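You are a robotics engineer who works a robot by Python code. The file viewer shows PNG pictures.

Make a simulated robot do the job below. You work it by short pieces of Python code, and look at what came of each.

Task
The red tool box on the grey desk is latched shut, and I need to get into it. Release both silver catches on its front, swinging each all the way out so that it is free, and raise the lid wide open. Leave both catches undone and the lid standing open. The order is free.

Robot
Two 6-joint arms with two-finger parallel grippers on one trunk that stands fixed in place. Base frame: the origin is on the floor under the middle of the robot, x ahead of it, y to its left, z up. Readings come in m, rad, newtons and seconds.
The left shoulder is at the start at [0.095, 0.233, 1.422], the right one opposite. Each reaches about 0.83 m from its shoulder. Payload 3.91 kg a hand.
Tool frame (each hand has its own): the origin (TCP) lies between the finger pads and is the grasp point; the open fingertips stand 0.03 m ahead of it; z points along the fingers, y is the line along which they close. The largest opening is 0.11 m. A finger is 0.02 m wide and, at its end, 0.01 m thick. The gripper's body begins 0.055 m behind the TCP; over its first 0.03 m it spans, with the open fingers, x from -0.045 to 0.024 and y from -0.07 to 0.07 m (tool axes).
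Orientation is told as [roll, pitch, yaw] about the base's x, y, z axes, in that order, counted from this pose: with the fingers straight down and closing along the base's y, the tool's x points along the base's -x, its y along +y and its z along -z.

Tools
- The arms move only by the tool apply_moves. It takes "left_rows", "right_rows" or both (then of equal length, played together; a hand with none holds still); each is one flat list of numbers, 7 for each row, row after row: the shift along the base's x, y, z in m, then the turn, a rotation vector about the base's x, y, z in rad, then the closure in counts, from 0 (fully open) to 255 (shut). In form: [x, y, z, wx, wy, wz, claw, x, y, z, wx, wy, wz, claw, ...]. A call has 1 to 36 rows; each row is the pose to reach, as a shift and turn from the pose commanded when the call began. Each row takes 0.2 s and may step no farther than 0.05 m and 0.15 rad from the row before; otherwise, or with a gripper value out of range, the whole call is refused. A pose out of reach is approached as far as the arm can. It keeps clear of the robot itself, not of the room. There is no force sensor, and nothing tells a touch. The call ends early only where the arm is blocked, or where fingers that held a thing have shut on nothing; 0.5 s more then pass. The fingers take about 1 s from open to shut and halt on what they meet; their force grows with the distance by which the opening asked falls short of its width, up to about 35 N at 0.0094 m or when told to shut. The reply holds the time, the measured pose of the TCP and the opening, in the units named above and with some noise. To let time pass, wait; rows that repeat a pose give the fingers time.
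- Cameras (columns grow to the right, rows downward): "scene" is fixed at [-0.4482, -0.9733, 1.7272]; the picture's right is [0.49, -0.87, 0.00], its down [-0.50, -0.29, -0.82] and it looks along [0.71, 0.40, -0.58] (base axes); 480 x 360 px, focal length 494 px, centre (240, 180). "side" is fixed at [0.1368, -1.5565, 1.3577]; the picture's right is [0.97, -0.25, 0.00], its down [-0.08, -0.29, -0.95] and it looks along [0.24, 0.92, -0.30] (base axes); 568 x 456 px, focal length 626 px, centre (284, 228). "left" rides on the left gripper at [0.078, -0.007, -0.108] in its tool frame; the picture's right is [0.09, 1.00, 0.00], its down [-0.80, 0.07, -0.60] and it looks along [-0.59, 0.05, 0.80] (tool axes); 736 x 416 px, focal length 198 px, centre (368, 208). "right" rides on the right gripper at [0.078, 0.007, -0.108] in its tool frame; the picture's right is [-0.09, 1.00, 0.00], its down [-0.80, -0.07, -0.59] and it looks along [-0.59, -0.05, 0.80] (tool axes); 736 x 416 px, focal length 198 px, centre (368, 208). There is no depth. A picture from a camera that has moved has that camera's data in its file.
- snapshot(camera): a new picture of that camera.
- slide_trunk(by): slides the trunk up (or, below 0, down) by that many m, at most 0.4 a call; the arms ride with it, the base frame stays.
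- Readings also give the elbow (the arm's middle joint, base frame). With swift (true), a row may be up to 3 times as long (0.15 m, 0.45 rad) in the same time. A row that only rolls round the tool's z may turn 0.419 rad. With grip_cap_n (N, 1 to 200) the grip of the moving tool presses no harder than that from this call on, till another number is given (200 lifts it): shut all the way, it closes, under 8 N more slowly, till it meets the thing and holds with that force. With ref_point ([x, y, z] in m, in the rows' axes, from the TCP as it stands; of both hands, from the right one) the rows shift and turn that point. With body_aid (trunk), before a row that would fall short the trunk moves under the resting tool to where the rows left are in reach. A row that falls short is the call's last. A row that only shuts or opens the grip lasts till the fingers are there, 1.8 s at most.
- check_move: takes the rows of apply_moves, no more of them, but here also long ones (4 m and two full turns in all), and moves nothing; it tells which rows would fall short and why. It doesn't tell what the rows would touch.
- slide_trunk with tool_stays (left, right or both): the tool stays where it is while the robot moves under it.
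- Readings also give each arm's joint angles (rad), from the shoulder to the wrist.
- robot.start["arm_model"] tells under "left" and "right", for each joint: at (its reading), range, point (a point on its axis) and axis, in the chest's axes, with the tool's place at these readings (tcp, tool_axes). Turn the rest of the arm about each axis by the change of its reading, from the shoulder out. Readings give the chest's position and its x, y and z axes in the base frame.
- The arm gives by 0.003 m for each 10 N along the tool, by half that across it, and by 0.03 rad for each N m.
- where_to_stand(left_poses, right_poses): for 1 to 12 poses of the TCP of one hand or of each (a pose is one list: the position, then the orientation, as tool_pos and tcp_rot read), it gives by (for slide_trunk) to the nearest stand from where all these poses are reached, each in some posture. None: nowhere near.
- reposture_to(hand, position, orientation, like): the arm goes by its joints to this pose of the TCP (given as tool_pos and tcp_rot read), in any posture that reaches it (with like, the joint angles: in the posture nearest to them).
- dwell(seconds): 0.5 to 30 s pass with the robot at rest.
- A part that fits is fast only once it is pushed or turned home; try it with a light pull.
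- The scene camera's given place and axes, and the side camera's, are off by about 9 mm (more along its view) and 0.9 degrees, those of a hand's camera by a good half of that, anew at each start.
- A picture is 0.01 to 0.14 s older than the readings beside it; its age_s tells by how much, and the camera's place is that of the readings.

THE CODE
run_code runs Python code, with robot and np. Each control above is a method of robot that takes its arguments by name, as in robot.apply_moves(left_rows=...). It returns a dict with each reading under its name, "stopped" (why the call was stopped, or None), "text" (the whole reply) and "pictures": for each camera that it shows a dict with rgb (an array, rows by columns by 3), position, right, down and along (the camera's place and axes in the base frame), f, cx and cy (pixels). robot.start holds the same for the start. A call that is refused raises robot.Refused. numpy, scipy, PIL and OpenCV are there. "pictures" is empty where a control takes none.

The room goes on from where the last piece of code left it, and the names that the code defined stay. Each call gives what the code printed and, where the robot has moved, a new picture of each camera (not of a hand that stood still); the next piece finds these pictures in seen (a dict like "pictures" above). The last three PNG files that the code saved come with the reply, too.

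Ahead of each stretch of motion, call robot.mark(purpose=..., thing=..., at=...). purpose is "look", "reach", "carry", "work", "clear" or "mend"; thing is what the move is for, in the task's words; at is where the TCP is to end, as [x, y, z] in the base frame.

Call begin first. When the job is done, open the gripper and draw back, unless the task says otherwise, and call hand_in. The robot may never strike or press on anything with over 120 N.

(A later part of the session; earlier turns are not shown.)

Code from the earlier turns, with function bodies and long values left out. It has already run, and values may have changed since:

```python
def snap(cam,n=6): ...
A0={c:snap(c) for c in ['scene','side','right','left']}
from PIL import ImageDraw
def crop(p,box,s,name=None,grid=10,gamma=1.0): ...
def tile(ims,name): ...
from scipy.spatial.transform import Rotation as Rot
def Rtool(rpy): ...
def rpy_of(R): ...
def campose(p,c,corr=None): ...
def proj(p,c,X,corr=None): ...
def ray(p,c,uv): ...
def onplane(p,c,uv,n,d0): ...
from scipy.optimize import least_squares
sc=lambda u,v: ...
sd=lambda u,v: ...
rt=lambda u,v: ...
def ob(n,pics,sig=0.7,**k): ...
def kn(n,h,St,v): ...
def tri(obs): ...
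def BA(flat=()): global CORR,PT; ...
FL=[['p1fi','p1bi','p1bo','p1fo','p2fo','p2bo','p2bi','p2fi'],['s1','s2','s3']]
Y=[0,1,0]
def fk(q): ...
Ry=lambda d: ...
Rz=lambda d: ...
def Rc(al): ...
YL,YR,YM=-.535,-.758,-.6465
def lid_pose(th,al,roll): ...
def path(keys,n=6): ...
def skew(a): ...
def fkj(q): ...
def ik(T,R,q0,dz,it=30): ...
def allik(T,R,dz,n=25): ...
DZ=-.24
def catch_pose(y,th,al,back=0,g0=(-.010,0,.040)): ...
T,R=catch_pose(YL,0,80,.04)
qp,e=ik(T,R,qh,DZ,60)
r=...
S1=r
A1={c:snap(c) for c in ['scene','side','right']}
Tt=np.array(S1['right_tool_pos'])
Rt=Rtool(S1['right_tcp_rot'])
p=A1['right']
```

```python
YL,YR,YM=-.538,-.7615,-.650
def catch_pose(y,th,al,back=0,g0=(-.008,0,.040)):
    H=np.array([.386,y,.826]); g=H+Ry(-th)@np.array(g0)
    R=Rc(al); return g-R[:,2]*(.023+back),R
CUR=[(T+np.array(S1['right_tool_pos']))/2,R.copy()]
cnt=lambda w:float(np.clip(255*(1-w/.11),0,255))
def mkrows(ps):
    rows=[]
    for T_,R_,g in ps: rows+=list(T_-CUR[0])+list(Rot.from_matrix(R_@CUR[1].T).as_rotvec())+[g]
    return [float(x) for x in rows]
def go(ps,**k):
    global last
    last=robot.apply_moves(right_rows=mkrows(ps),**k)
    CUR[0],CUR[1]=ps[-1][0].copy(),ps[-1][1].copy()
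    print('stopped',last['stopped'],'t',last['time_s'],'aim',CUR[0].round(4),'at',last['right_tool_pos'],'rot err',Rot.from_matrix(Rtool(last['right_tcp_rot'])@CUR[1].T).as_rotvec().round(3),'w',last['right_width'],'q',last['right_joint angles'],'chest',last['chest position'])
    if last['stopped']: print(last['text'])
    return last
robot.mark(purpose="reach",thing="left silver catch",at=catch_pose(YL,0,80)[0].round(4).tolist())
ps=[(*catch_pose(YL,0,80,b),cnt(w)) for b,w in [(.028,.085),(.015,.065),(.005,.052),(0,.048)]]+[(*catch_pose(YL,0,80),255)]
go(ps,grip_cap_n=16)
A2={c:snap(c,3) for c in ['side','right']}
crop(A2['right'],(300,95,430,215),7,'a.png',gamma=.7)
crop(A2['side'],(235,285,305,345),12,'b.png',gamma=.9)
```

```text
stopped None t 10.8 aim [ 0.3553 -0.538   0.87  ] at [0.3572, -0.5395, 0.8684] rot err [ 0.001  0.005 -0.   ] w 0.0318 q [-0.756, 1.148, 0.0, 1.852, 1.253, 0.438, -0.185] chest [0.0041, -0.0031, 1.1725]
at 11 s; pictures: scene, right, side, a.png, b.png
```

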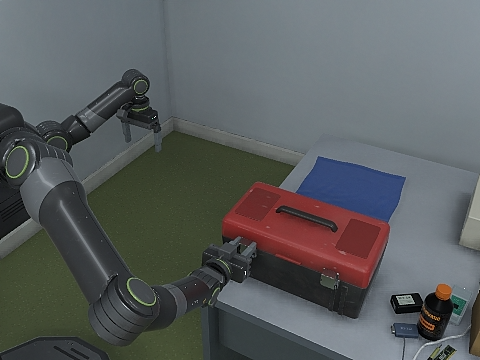

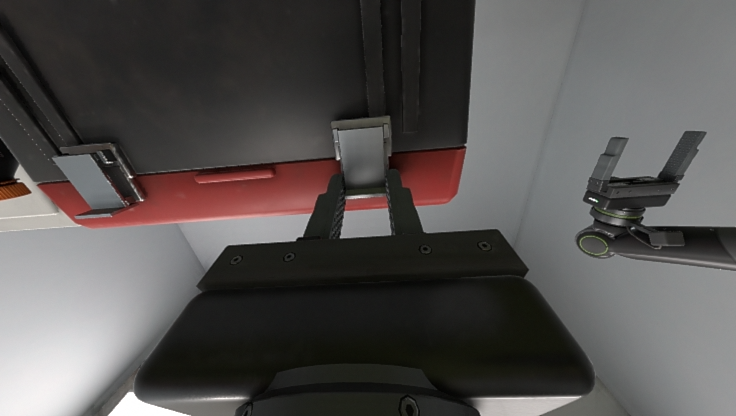

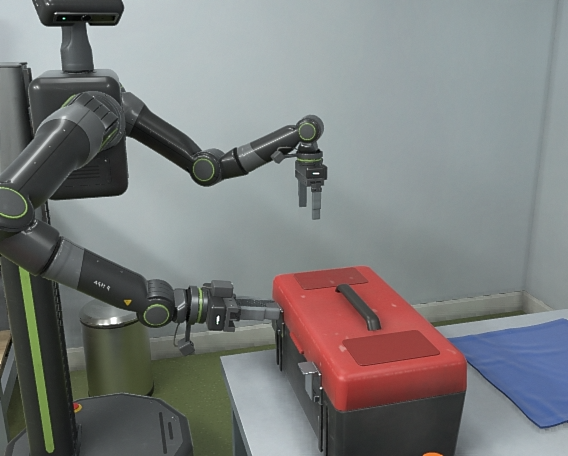

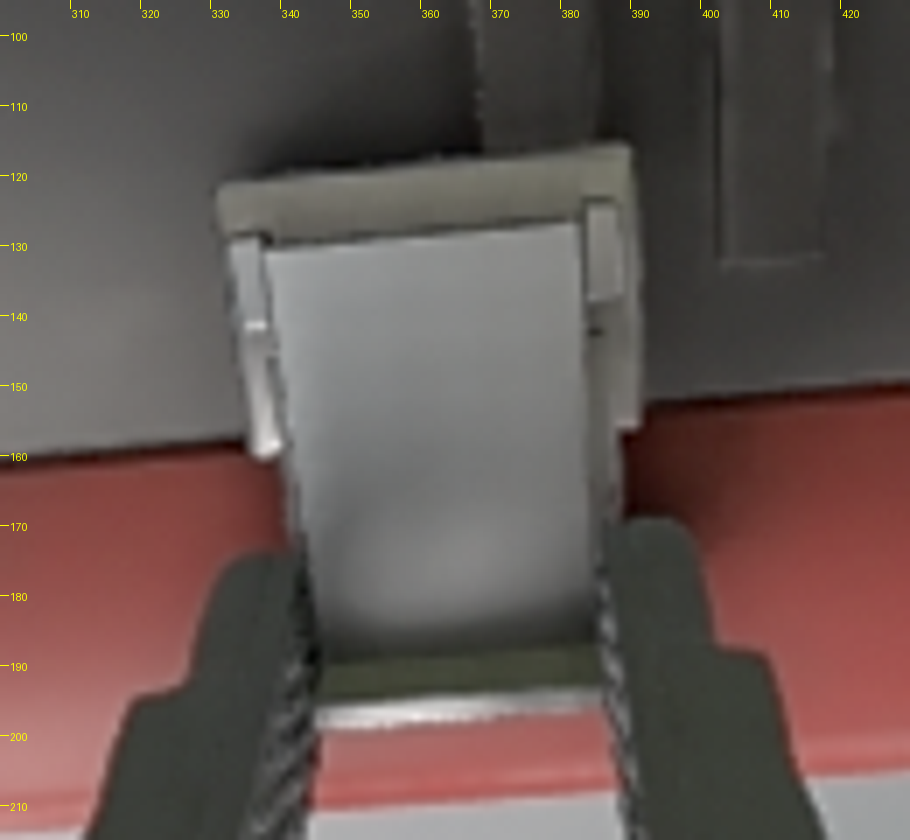

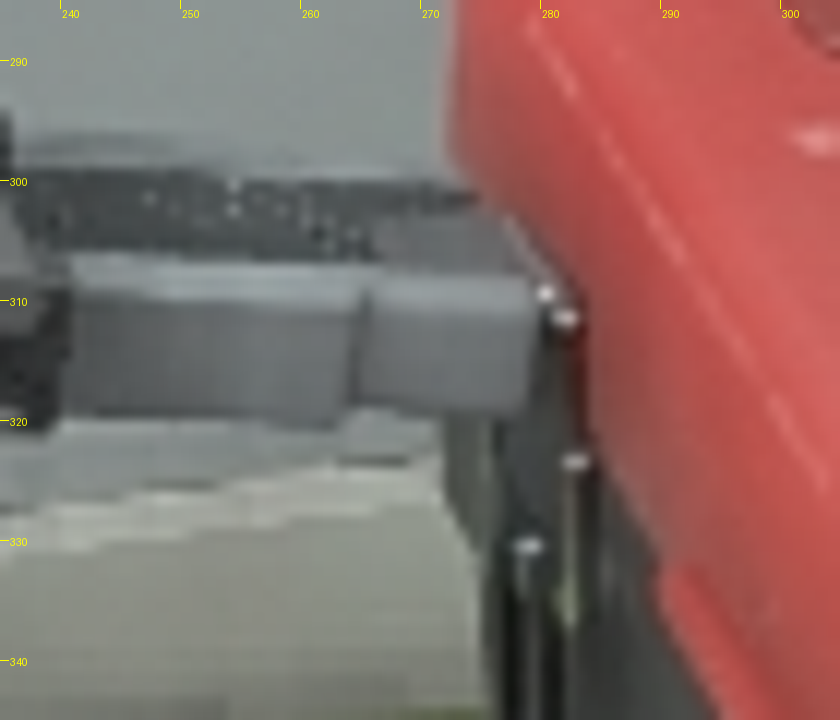

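```python
CUR[0]=CUR[0]+np.array([.0017,-.0013,-.0015])
gL=(-.0063,0,.0385); yl=CUR[0][1]
robot.mark(purpose="work",thing="left silver catch",at=catch_pose(yl,45,85,0,gL)[0].round(4).tolist())
go([(*catch_pose(yl,th,80+th/9,0,gL),255) for th in (3,8,15,23,31,39,45)])
def look(bx=(235,285,305,355)):
    A={c:snap(c,3) for c in ['side','right','scene']}
    crop(A['right'],(290,110,440,240),6,'a.png',gamma=.7)
    crop(A['side'],bx,12,'b.png',gamma=.9)
    return A
import cv2
def shift(A,c,box):
    a=cv2.cvtColor(A0[c]['rgb'],cv2.COLOR_RGB2GRAY)[box[1]:box[3],box[0]:box[2]].astype(np.float32)
    b=cv2.cvtColor(A[c]['rgb'],cv2.COLOR_RGB2GRAY)[box[1]:box[3],box[0]:box[2]].astype(np.float32)
    W=np.eye(2,3,dtype=np.float32)
    try:
        cc,W=cv2.findTransformECC(a,b,W,cv2.MOTION_TRANSLATION); return W[:,2].round(2),round(cc,3)
    except Exception as e: return None
A3=look()
print('box shift px',shift(A3,'side',(290,262,380,300)),shift(A3,'side',(335,320,470,420)))
```

```text
stopped None t 12.6 aim [ 0.3314 -0.5393  0.8508] at [0.3306, -0.5374, 0.8536] rot err [ 0.003 -0.007  0.003] w 0.0318 q [-0.757, 1.025, 0.0, 1.777, 0.956, 0.548, 0.01] chest [0.0034, -0.0043, 1.1742]
box shift px (array([-2.57, -0.15], dtype=float32), 0.963) (array([-2.16, -0.02], dtype=float32), 0.994)
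at 13 s; pictures: scene, right, side, a.png, b.png
```

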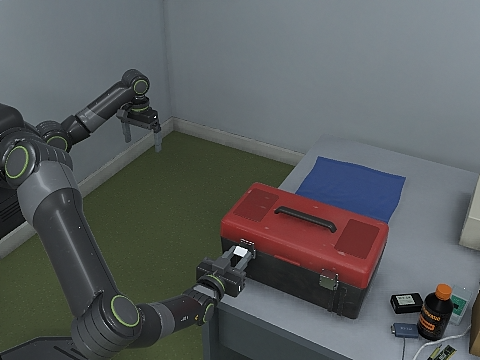

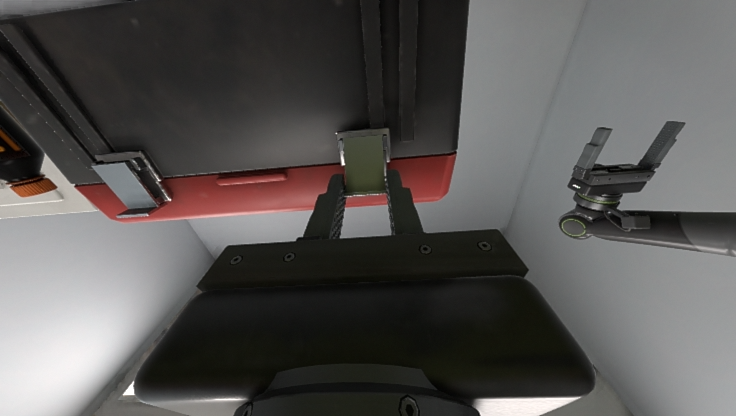

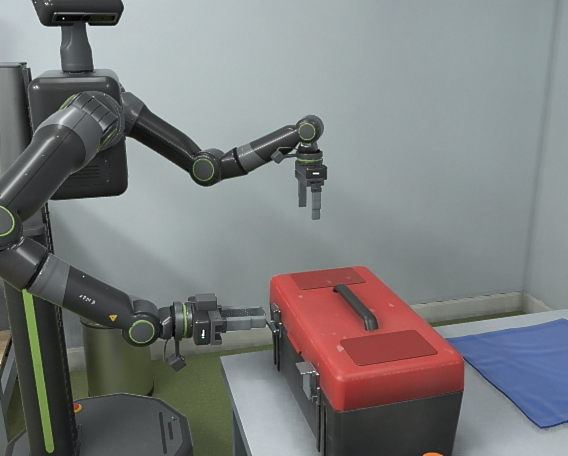

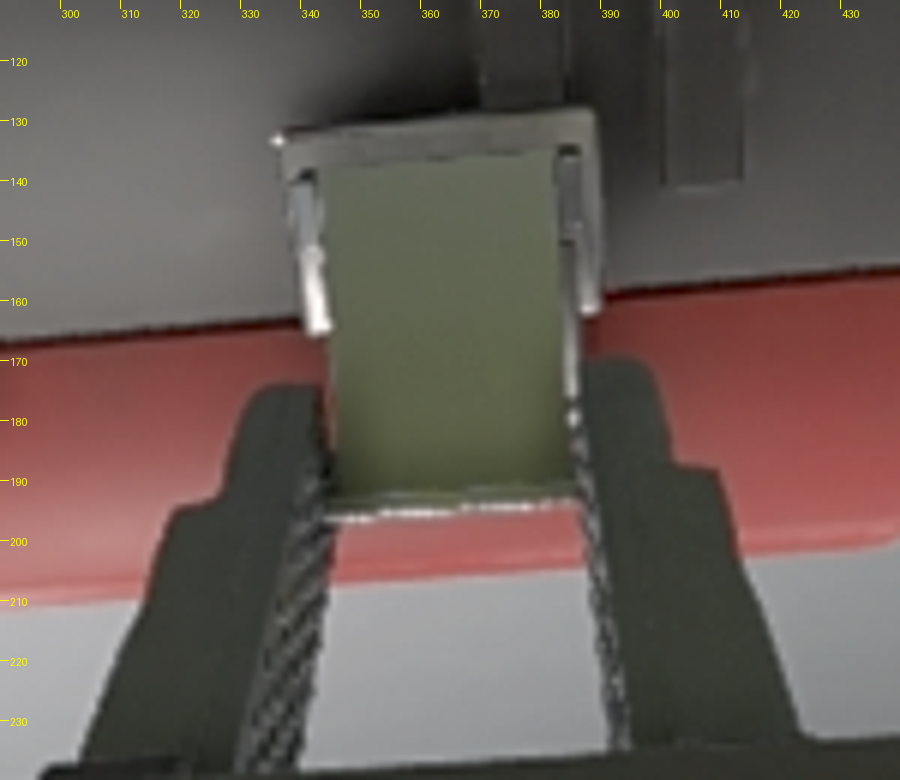

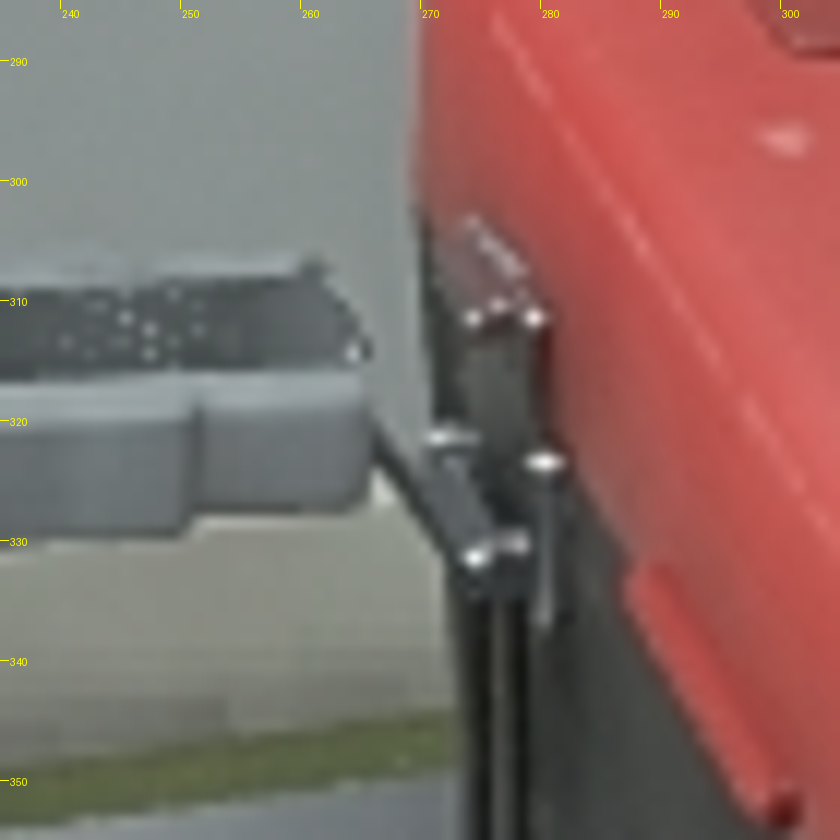

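```python
from scipy.ndimage import map_coordinates,gaussian_filter
BC=np.array([.5,YM,0])
def bx(X,b): return (np.array(X)-BC)@Rz(np.degrees(b[2])).T+BC+[b[0],b[1],0]
def samp(im,uv): return np.stack([map_coordinates(im[...,k],[uv[:,1]-.5,uv[:,0]-.5],order=1,mode='nearest') for k in range(3)],-1)
def boxpose(A,b0=(0,0,0)):
    xs,ys=np.meshgrid(np.linspace(.42,.58,70),np.linspace(-.838,-.462,150)); X=np.c_[xs.ravel(),ys.ravel(),np.full(xs.size,.901)]
    b=np.array(b0,float)
    for sg in (2.5,.8):
        G=lambda p:gaussian_filter(p['rgb'].astype(float),(sg,sg,0))
        ref={c:samp(G(A0[c]),proj(A0[c],c,X)) for c in('scene','side')}; im={c:G(A[c]) for c in ref}
        f=lambda b:np.concatenate([(samp(im[c],proj(A[c],c,bx(X,b)))-ref[c]).ravel() for c in ref])
        b=least_squares(f,b,x_scale=[.001,.001,.005],diff_step=None,loss='soft_l1',f_scale=5).x
    return b
B=boxpose(A3); print(B)
def catch_angle(A,y,b,uv):
    best=[]
    for th in np.arange(0,170,1.):
        X=bx(np.array([.386,y,.826])+Ry(-th)@np.array([-.0175,0,.043]),b)
        best.append((abs(proj(A['right'],'right',X)[1]-uv[1]),th,proj(A['right'],'right',X).round(1)))
    return sorted(best,key=lambda x:x[0])[:2]
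print(catch_angle(A3,YL,B,(365,194.3)))
def draw_catch(A,c,y,b,th,box,s,gamma=.8):
    im=crop(A[c],box,s,gamma=gamma); d=ImageDraw.Draw(im)
    for yy in (y-.016,y+.016):
        for seg in [[(-.005,-.003),(-.005,.0445)],[(-.0175,.0445),(.004,.0445)]]:
            uv=[proj(A[c],c,bx(np.array([.386,yy,.826])+Ry(-th)@np.array([u,0,v]),b)) for u,v in seg]
            d.line([tuple((p-box[:2])*s) for p in uv],fill=(0,255,0))
    return im
tile([draw_catch(A3,'side',YL,B,35,(245,295,295,345),12),draw_catch(A3,'right',YL,B,35,(315,115,415,215),6),draw_catch(A3,'scene',YL,B,35,(220,230,270,280),12)],'a.png')
```

```text
[-0.00361937  0.00162005  0.00710391]
[(np.float64(0.029295792674162158), np.float64(31.0), array([365.1, 194.3])), (np.float64(0.41639992441221807), np.float64(30.0), array([365.2, 194.7]))]
at 13 s; pictures: a.png
```

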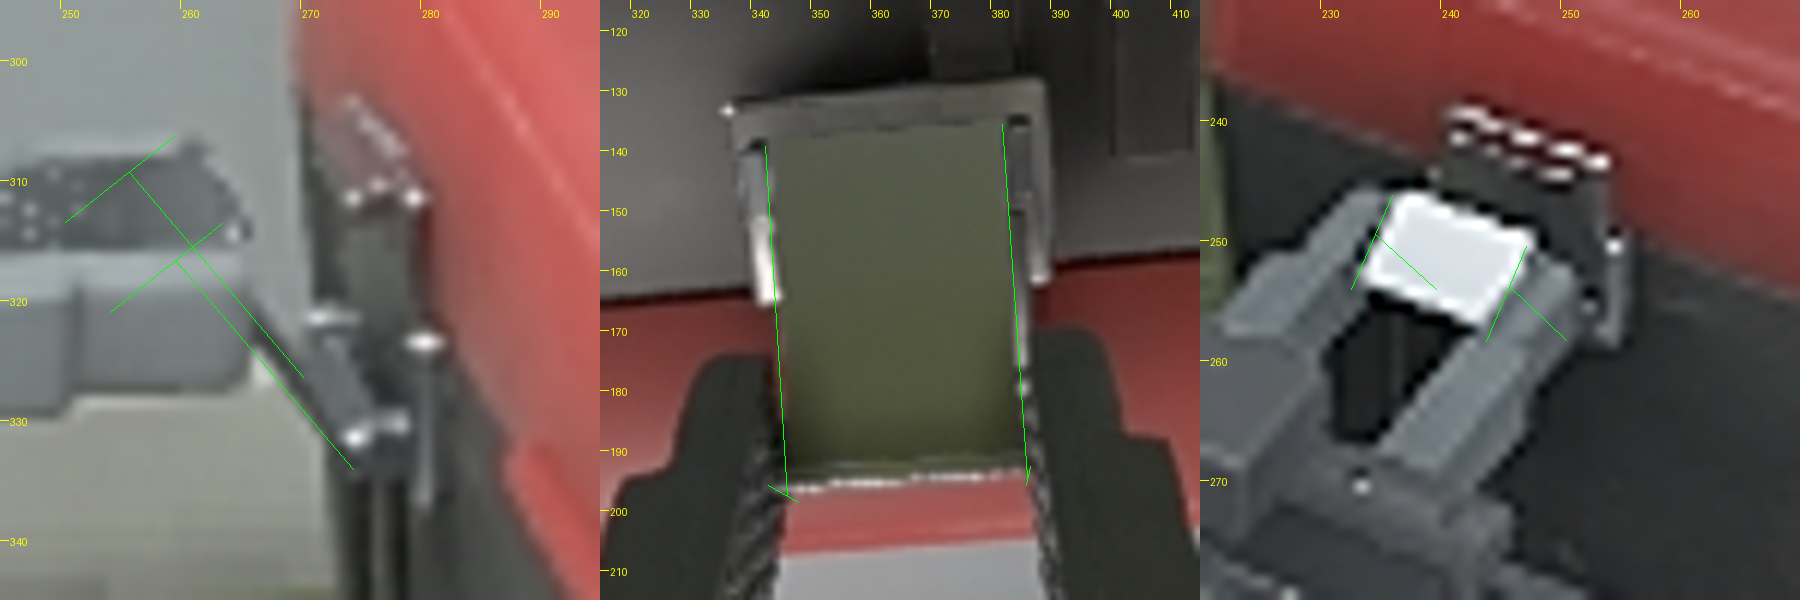

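```python
def cp(y,th,al,back=0,g0=(-.008,0,.040)):
    g=bx(np.array([.386,y,.826])+Ry(-th)@np.array(g0),B)
    R=Rz(np.degrees(B[2]))@Rc(al); return g-R[:,2]*(.023+back),R
gL=(-.010,0,.0365)
ths=[42,51,60,69,78,86,92]
ps=[(*cp(YL,th,85+(th-35)*13/57,0,gL),255) for th in ths]
robot.mark(purpose="work",thing="left silver catch",at=ps[-1][0].round(4).tolist())
go(ps,grip_cap_n=6)
A4=look(); B=boxpose(A4,B); print(B)
tile([draw_catch(A4,'side',YL,B,90,(245,305,295,355),12),draw_catch(A4,'right',YL,B,90,(315,125,415,225),6),draw_catch(A4,'scene',YL,B,90,(220,230,270,280),12)],'c.png')
```

```text
stopped None t 14.4 aim [ 0.3227 -0.5376  0.8115] at [0.3203, -0.537, 0.8118] rot err [ 0.001  0.001 -0.003] w 0.0318 q [-0.611, 0.78, 0.0, 1.508, 0.539, 0.801, 0.262] chest [0.0029, -0.004, 1.1742]
[-0.00401432  0.00223802  0.00407854]
at 14 s; pictures: scene, right, side, a.png, b.png, c.png
```

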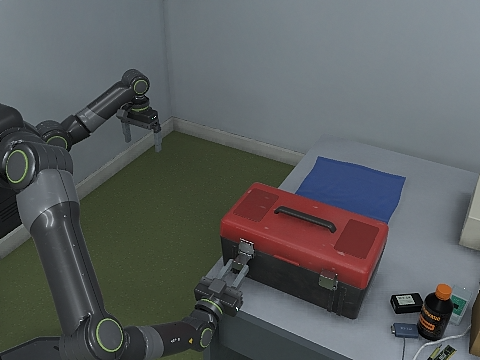

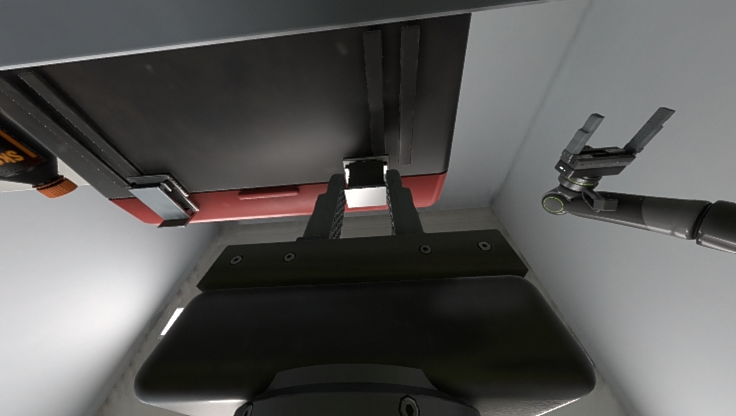

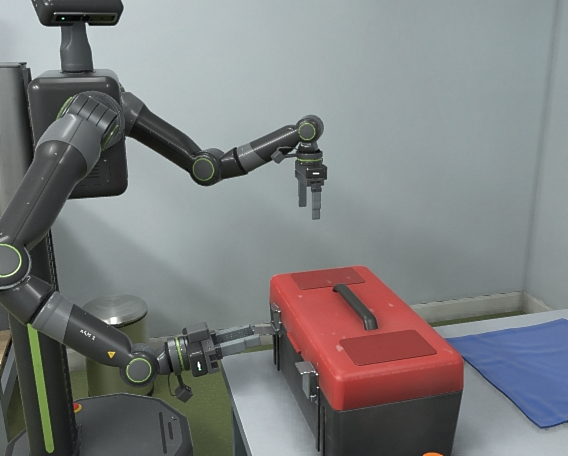

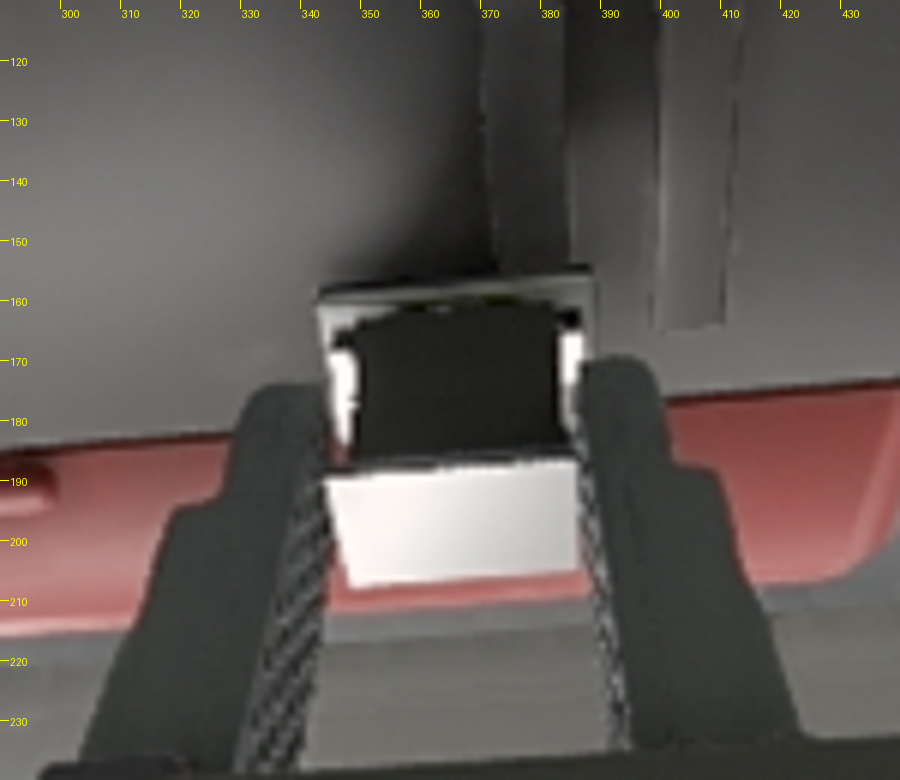

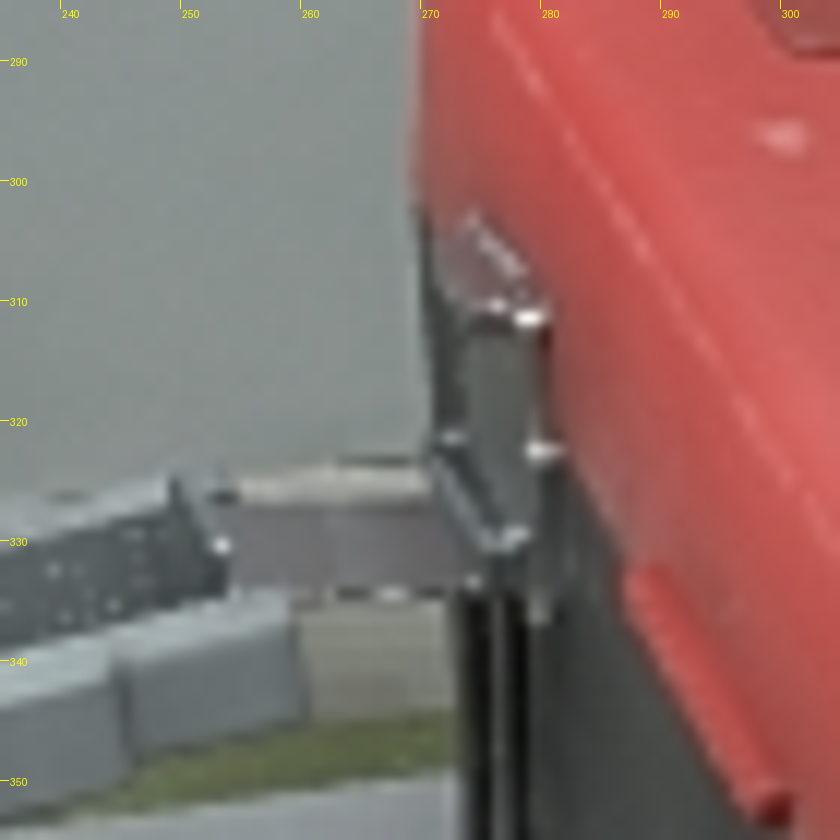

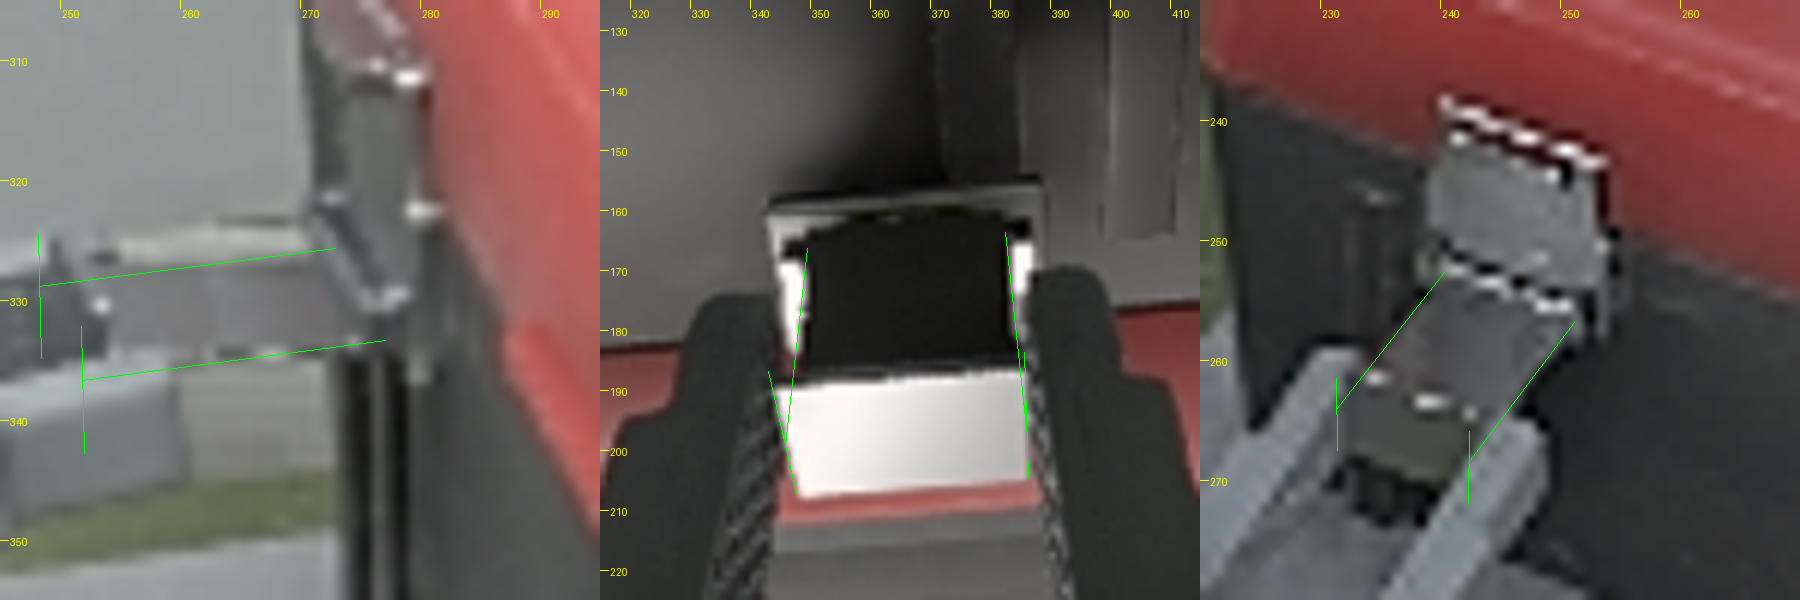

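```python
ps=[(*cp(YL,th,al,0,(-.010,0,.0355)),255) for th,al in [(99,100),(106,102)]]
robot.mark(purpose="work",thing="left silver catch",at=ps[-1][0].round(4).tolist())
go(ps)
A5=look(); B=boxpose(A5,B); print(B)
tile([draw_catch(A5,'side',YL,B,97,(245,305,295,355),12),draw_catch(A5,'right',YL,B,97,(315,125,415,225),6),draw_catch(A5,'scene',YL,B,97,(220,230,270,280),12)],'c.png')
```

```text
stopped None t 15.2 aim [ 0.3277 -0.5364  0.8018] at [0.325, -0.5353, 0.8049] rot err [ 0.001 -0.004 -0.001] w 0.0318 q [-0.552, 0.726, 0.0, 1.422, 0.48, 0.892, 0.291] chest [0.0016, -0.0032, 1.1738]
[-0.00261264  0.00264576 -0.0022645 ]
at 15 s; pictures: scene, right, side, a.png, b.png, c.png
```

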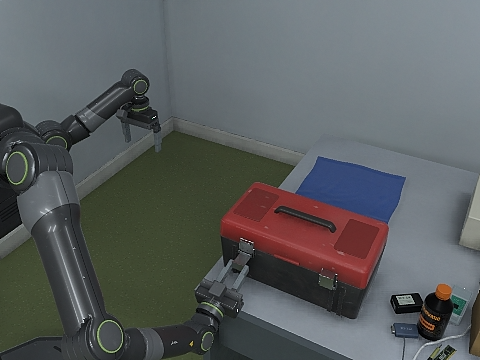

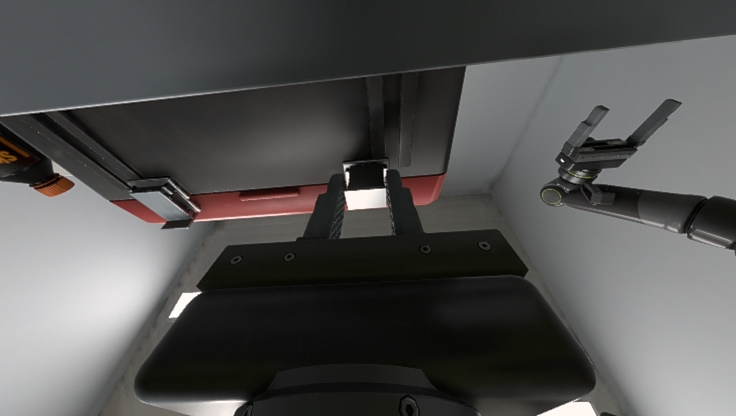

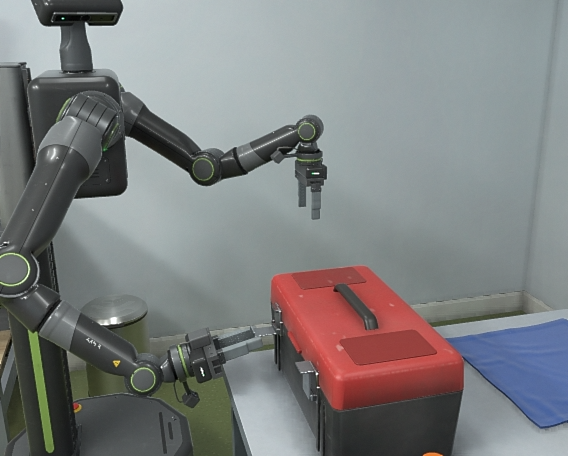

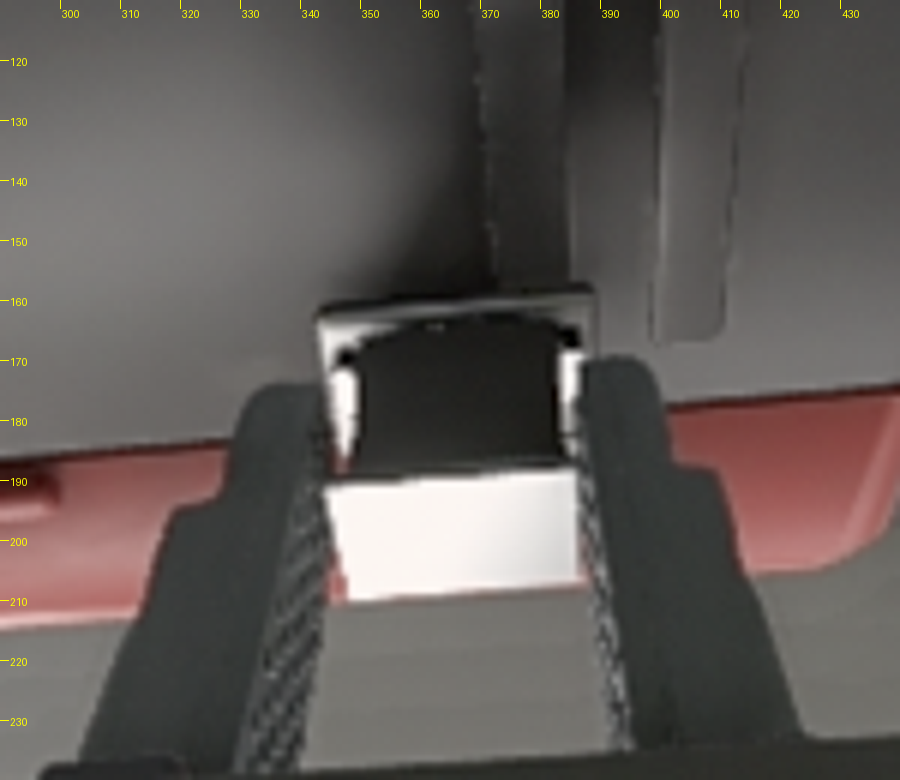

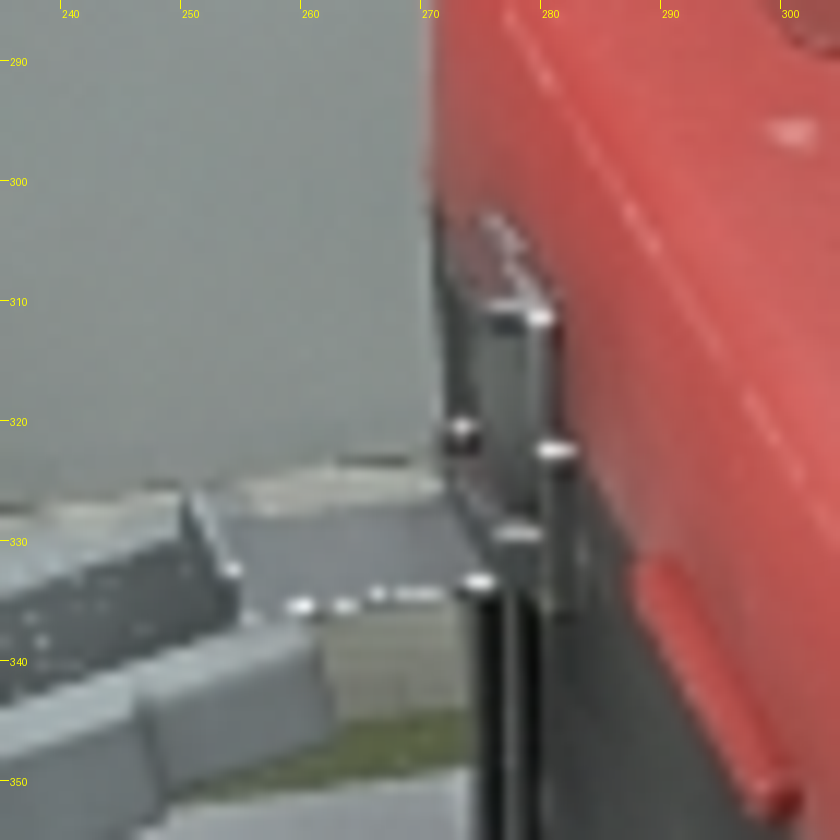

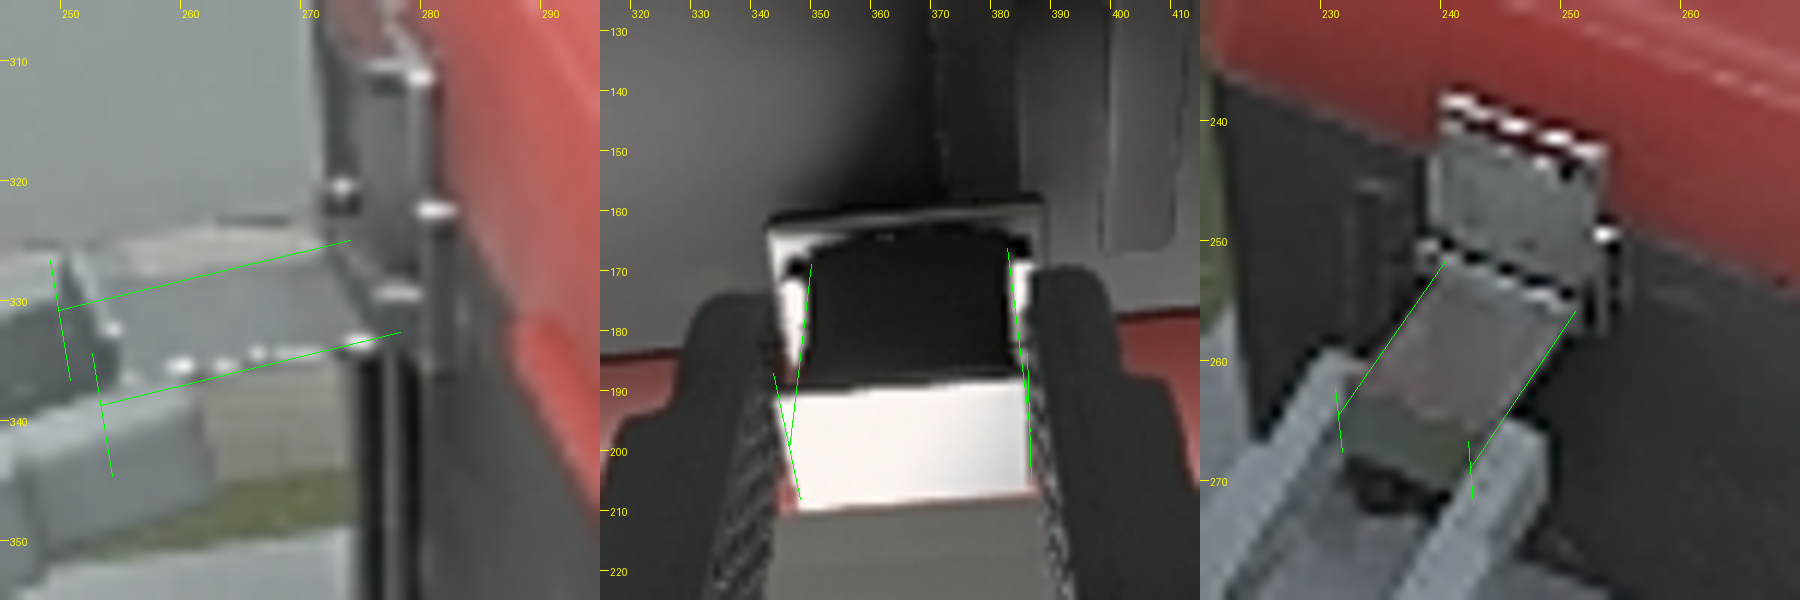

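```python
ps=[(CUR[0]+np.array([.0003,0,-.003])*k,CUR[1],255) for k in (1,2)]
robot.mark(purpose="work",thing="left silver catch",at=ps[-1][0].round(4).tolist())
go(ps)
A6=look(); B=boxpose(A6,B); print(B)
tile([draw_catch(A6,'side',YL,B,97,(245,305,295,355),12),draw_catch(A6,'right',YL,B,97,(315,125,415,225),6),draw_catch(A6,'scene',YL,B,97,(220,230,270,280),12)],'c.png')
```

```text
stopped None t 16.0 aim [ 0.3283 -0.5364  0.7958] at [0.3265, -0.5343, 0.7984] rot err [ 0.    -0.001  0.   ] w 0.0318 q [-0.538, 0.716, 0.0, 1.401, 0.461, 0.897, 0.302] chest [0.0021, -0.0032, 1.1737]
[-0.00236885  0.00286691 -0.00366316]
at 16 s; pictures: scene, right, side, a.png, b.png, c.png
```

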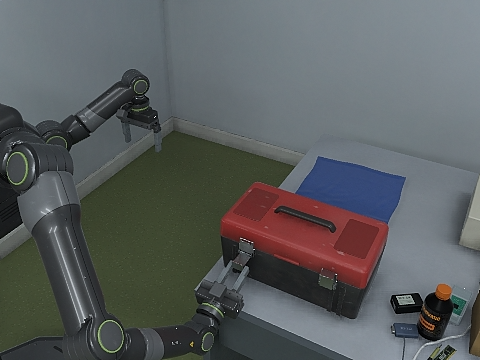

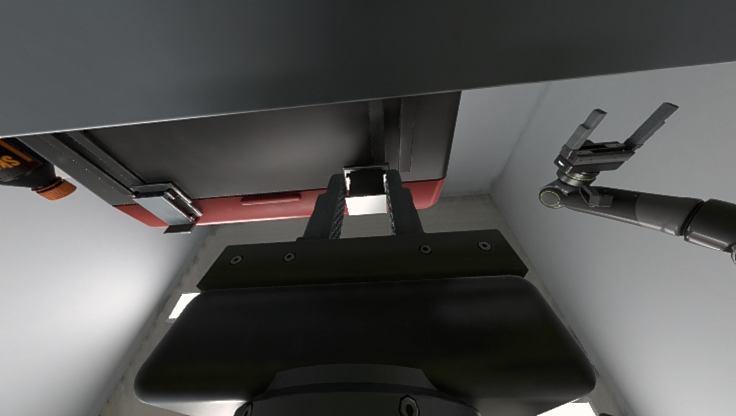

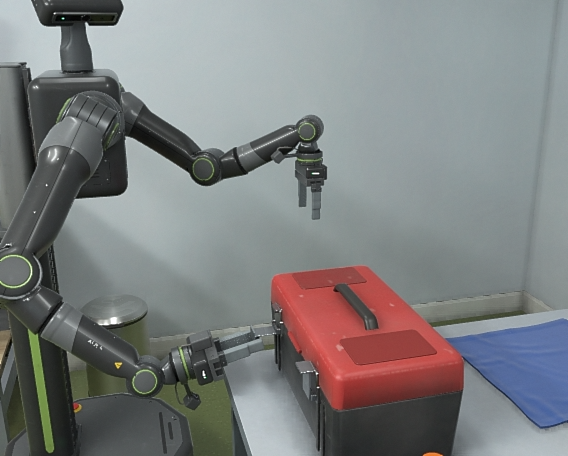

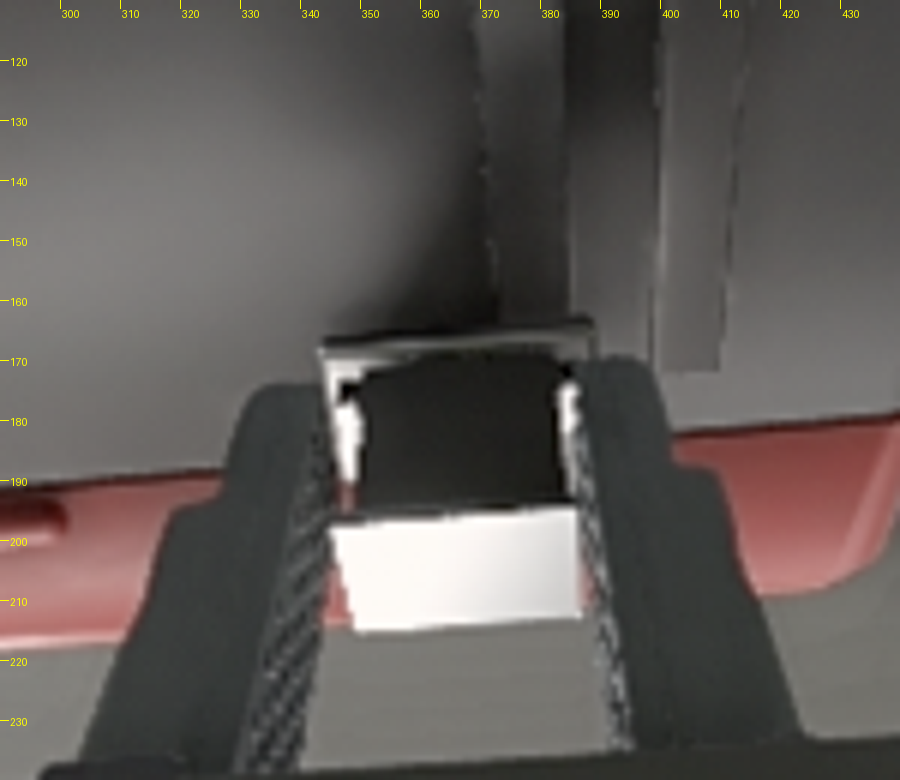

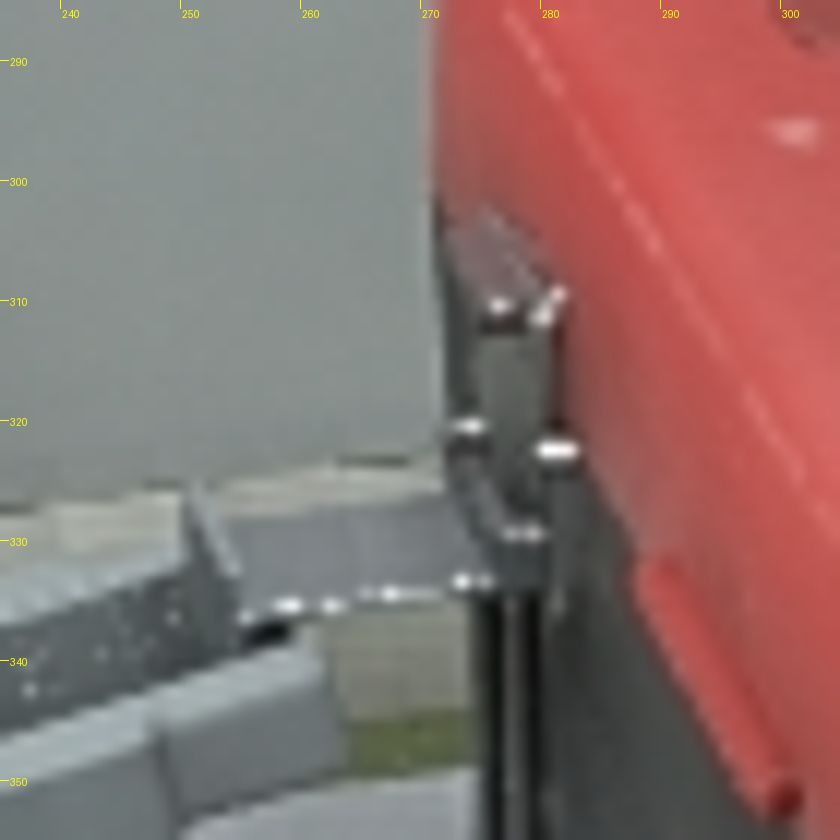

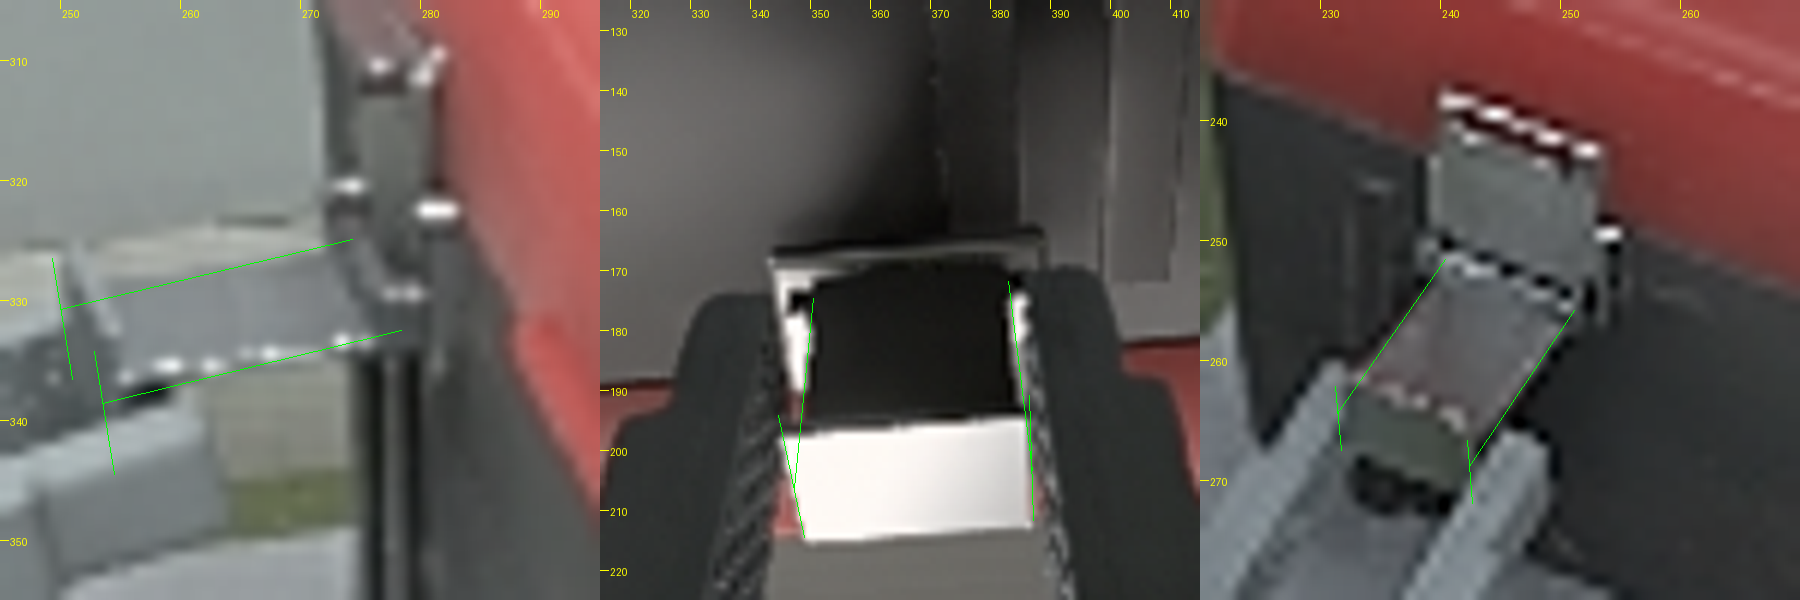

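```python
from scipy.interpolate import PchipInterpolator
def flow(keys,ns):
    # keys: (T,R,grip) after the current pose; ns: rows per leg
    t=np.r_[0,np.cumsum(ns)]
    V=[np.r_[CUR[0],0,0,0,keys[0][2]]]+[np.r_[T_,Rot.from_matrix(R_@CUR[1].T).as_rotvec(),g] for T_,R_,g in keys]
    f=PchipInterpolator(t,np.array(V))
    return [(v[:3],Rot.from_rotvec(v[3:6]).as_matrix()@CUR[1],float(np.clip(v[6],0,255))) for v in f(np.arange(1,t[-1]+1))]
g=cnt(.052)
robot.mark(purpose="clear",thing="left silver catch",at=CUR[0].round(4).tolist())
go([(CUR[0],CUR[1],g)])
off=np.array(last['right_tool_pos'])-CUR[0]; print(off)
gR=(-.007,0,.040)
Tg,Rg=cp(YR,0,72,0,gR)
ps=flow([(np.array([.298,-.540,.803]),Rc(99),g),(np.array([.296,-.60,.842]),Rc(90),g),(np.array([.312,-.735,.878]),Rc(76),g),(*cp(YR,0,72,.022,gR),g),(Tg,Rg,g)],[2,3,4,2,3])
print([p[0].round(3).tolist() for p in ps])
c=robot.check_move(right_rows=mkrows(ps+[(*cp(YR,th,72+th*.11,0,(-.009,0,.037)),g) for th in (20,40,60,80,100)])); print(c['text'])
```

```text
stopped None t 17.5 aim [ 0.3283 -0.5364  0.7958] at [0.326, -0.5341, 0.7976] rot err [ 0.001 -0.001  0.002] w 0.0517 q [-0.541, 0.714, 0.0, 1.401, 0.457, 0.899, 0.304] chest [0.0024, -0.0036, 1.1723]
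[-0.00226447  0.00234755  0.00177971]
[[0.308, -0.537, 0.798], [0.298, -0.54, 0.803], [0.297, -0.551, 0.813], [0.296, -0.574, 0.828], [0.296, -0.6, 0.842], [0.297, -0.632, 0.853], [0.301, -0.672, 0.865], [0.306, -0.709, 0.873], [0.312, -0.735, 0.878], [0.322, -0.751, 0.879], [0.333, -0.758, 0.88], [0.342, -0.758, 0.879], [0.349, -0.758, 0.877], [0.354, -0.758, 0.873]]
every row is in reach
at 18 s; pictures: scene, right, side
```

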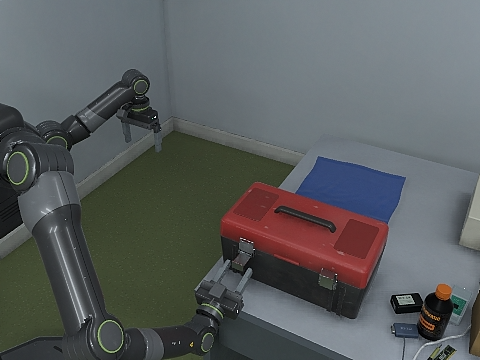

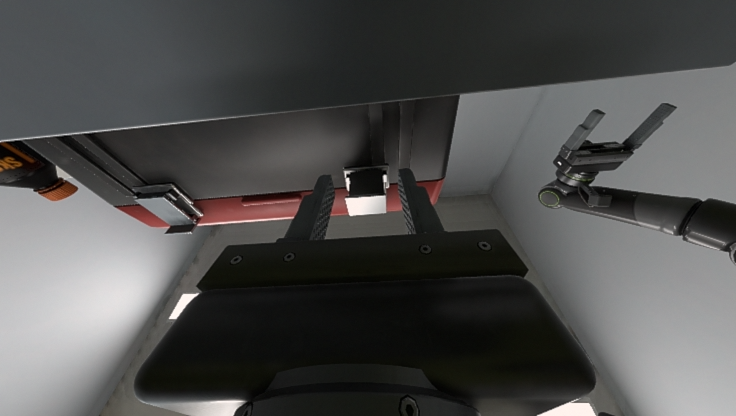

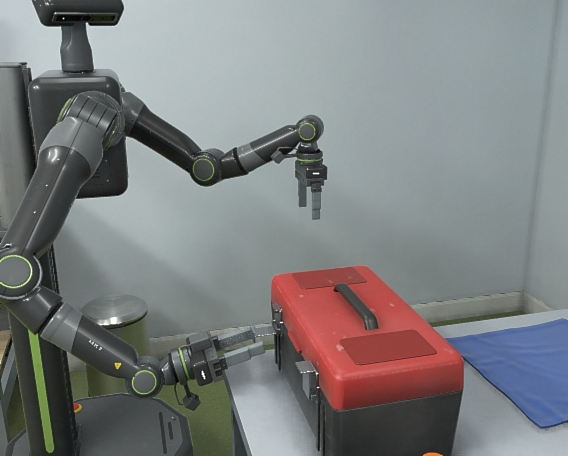

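```python
CUR[0]=CUR[0]-np.array([.0017,-.0013,-.0015])
robot.mark(purpose="reach",thing="right silver catch",at=Tg.round(4).tolist())
go(ps)
BR=(270,345,340,420)
A7=look(BR); B=boxpose(A7,B); print(B)
tile([draw_catch(A7,'side',YR,B,0,(280,355,330,405),12),draw_catch(A7,'right',YR,B,0,(315,115,415,215),6),draw_catch(A7,'side',YL,B,90,(245,305,295,355),12)],'c.png')
```

```text
stopped None t 21.3 aim [ 0.3543 -0.7581  0.8731] at [0.3531, -0.7582, 0.8733] rot err [ 0.006 -0.001  0.001] w 0.0517 q [-0.48, 1.267, 0.0, 1.0, 0.164, 0.735, 1.119] chest [0.0041, -0.0048, 1.1728]
[-0.00242818  0.0028594  -0.00357976]
at 21 s; pictures: scene, right, side, a.png, b.png, c.png
```

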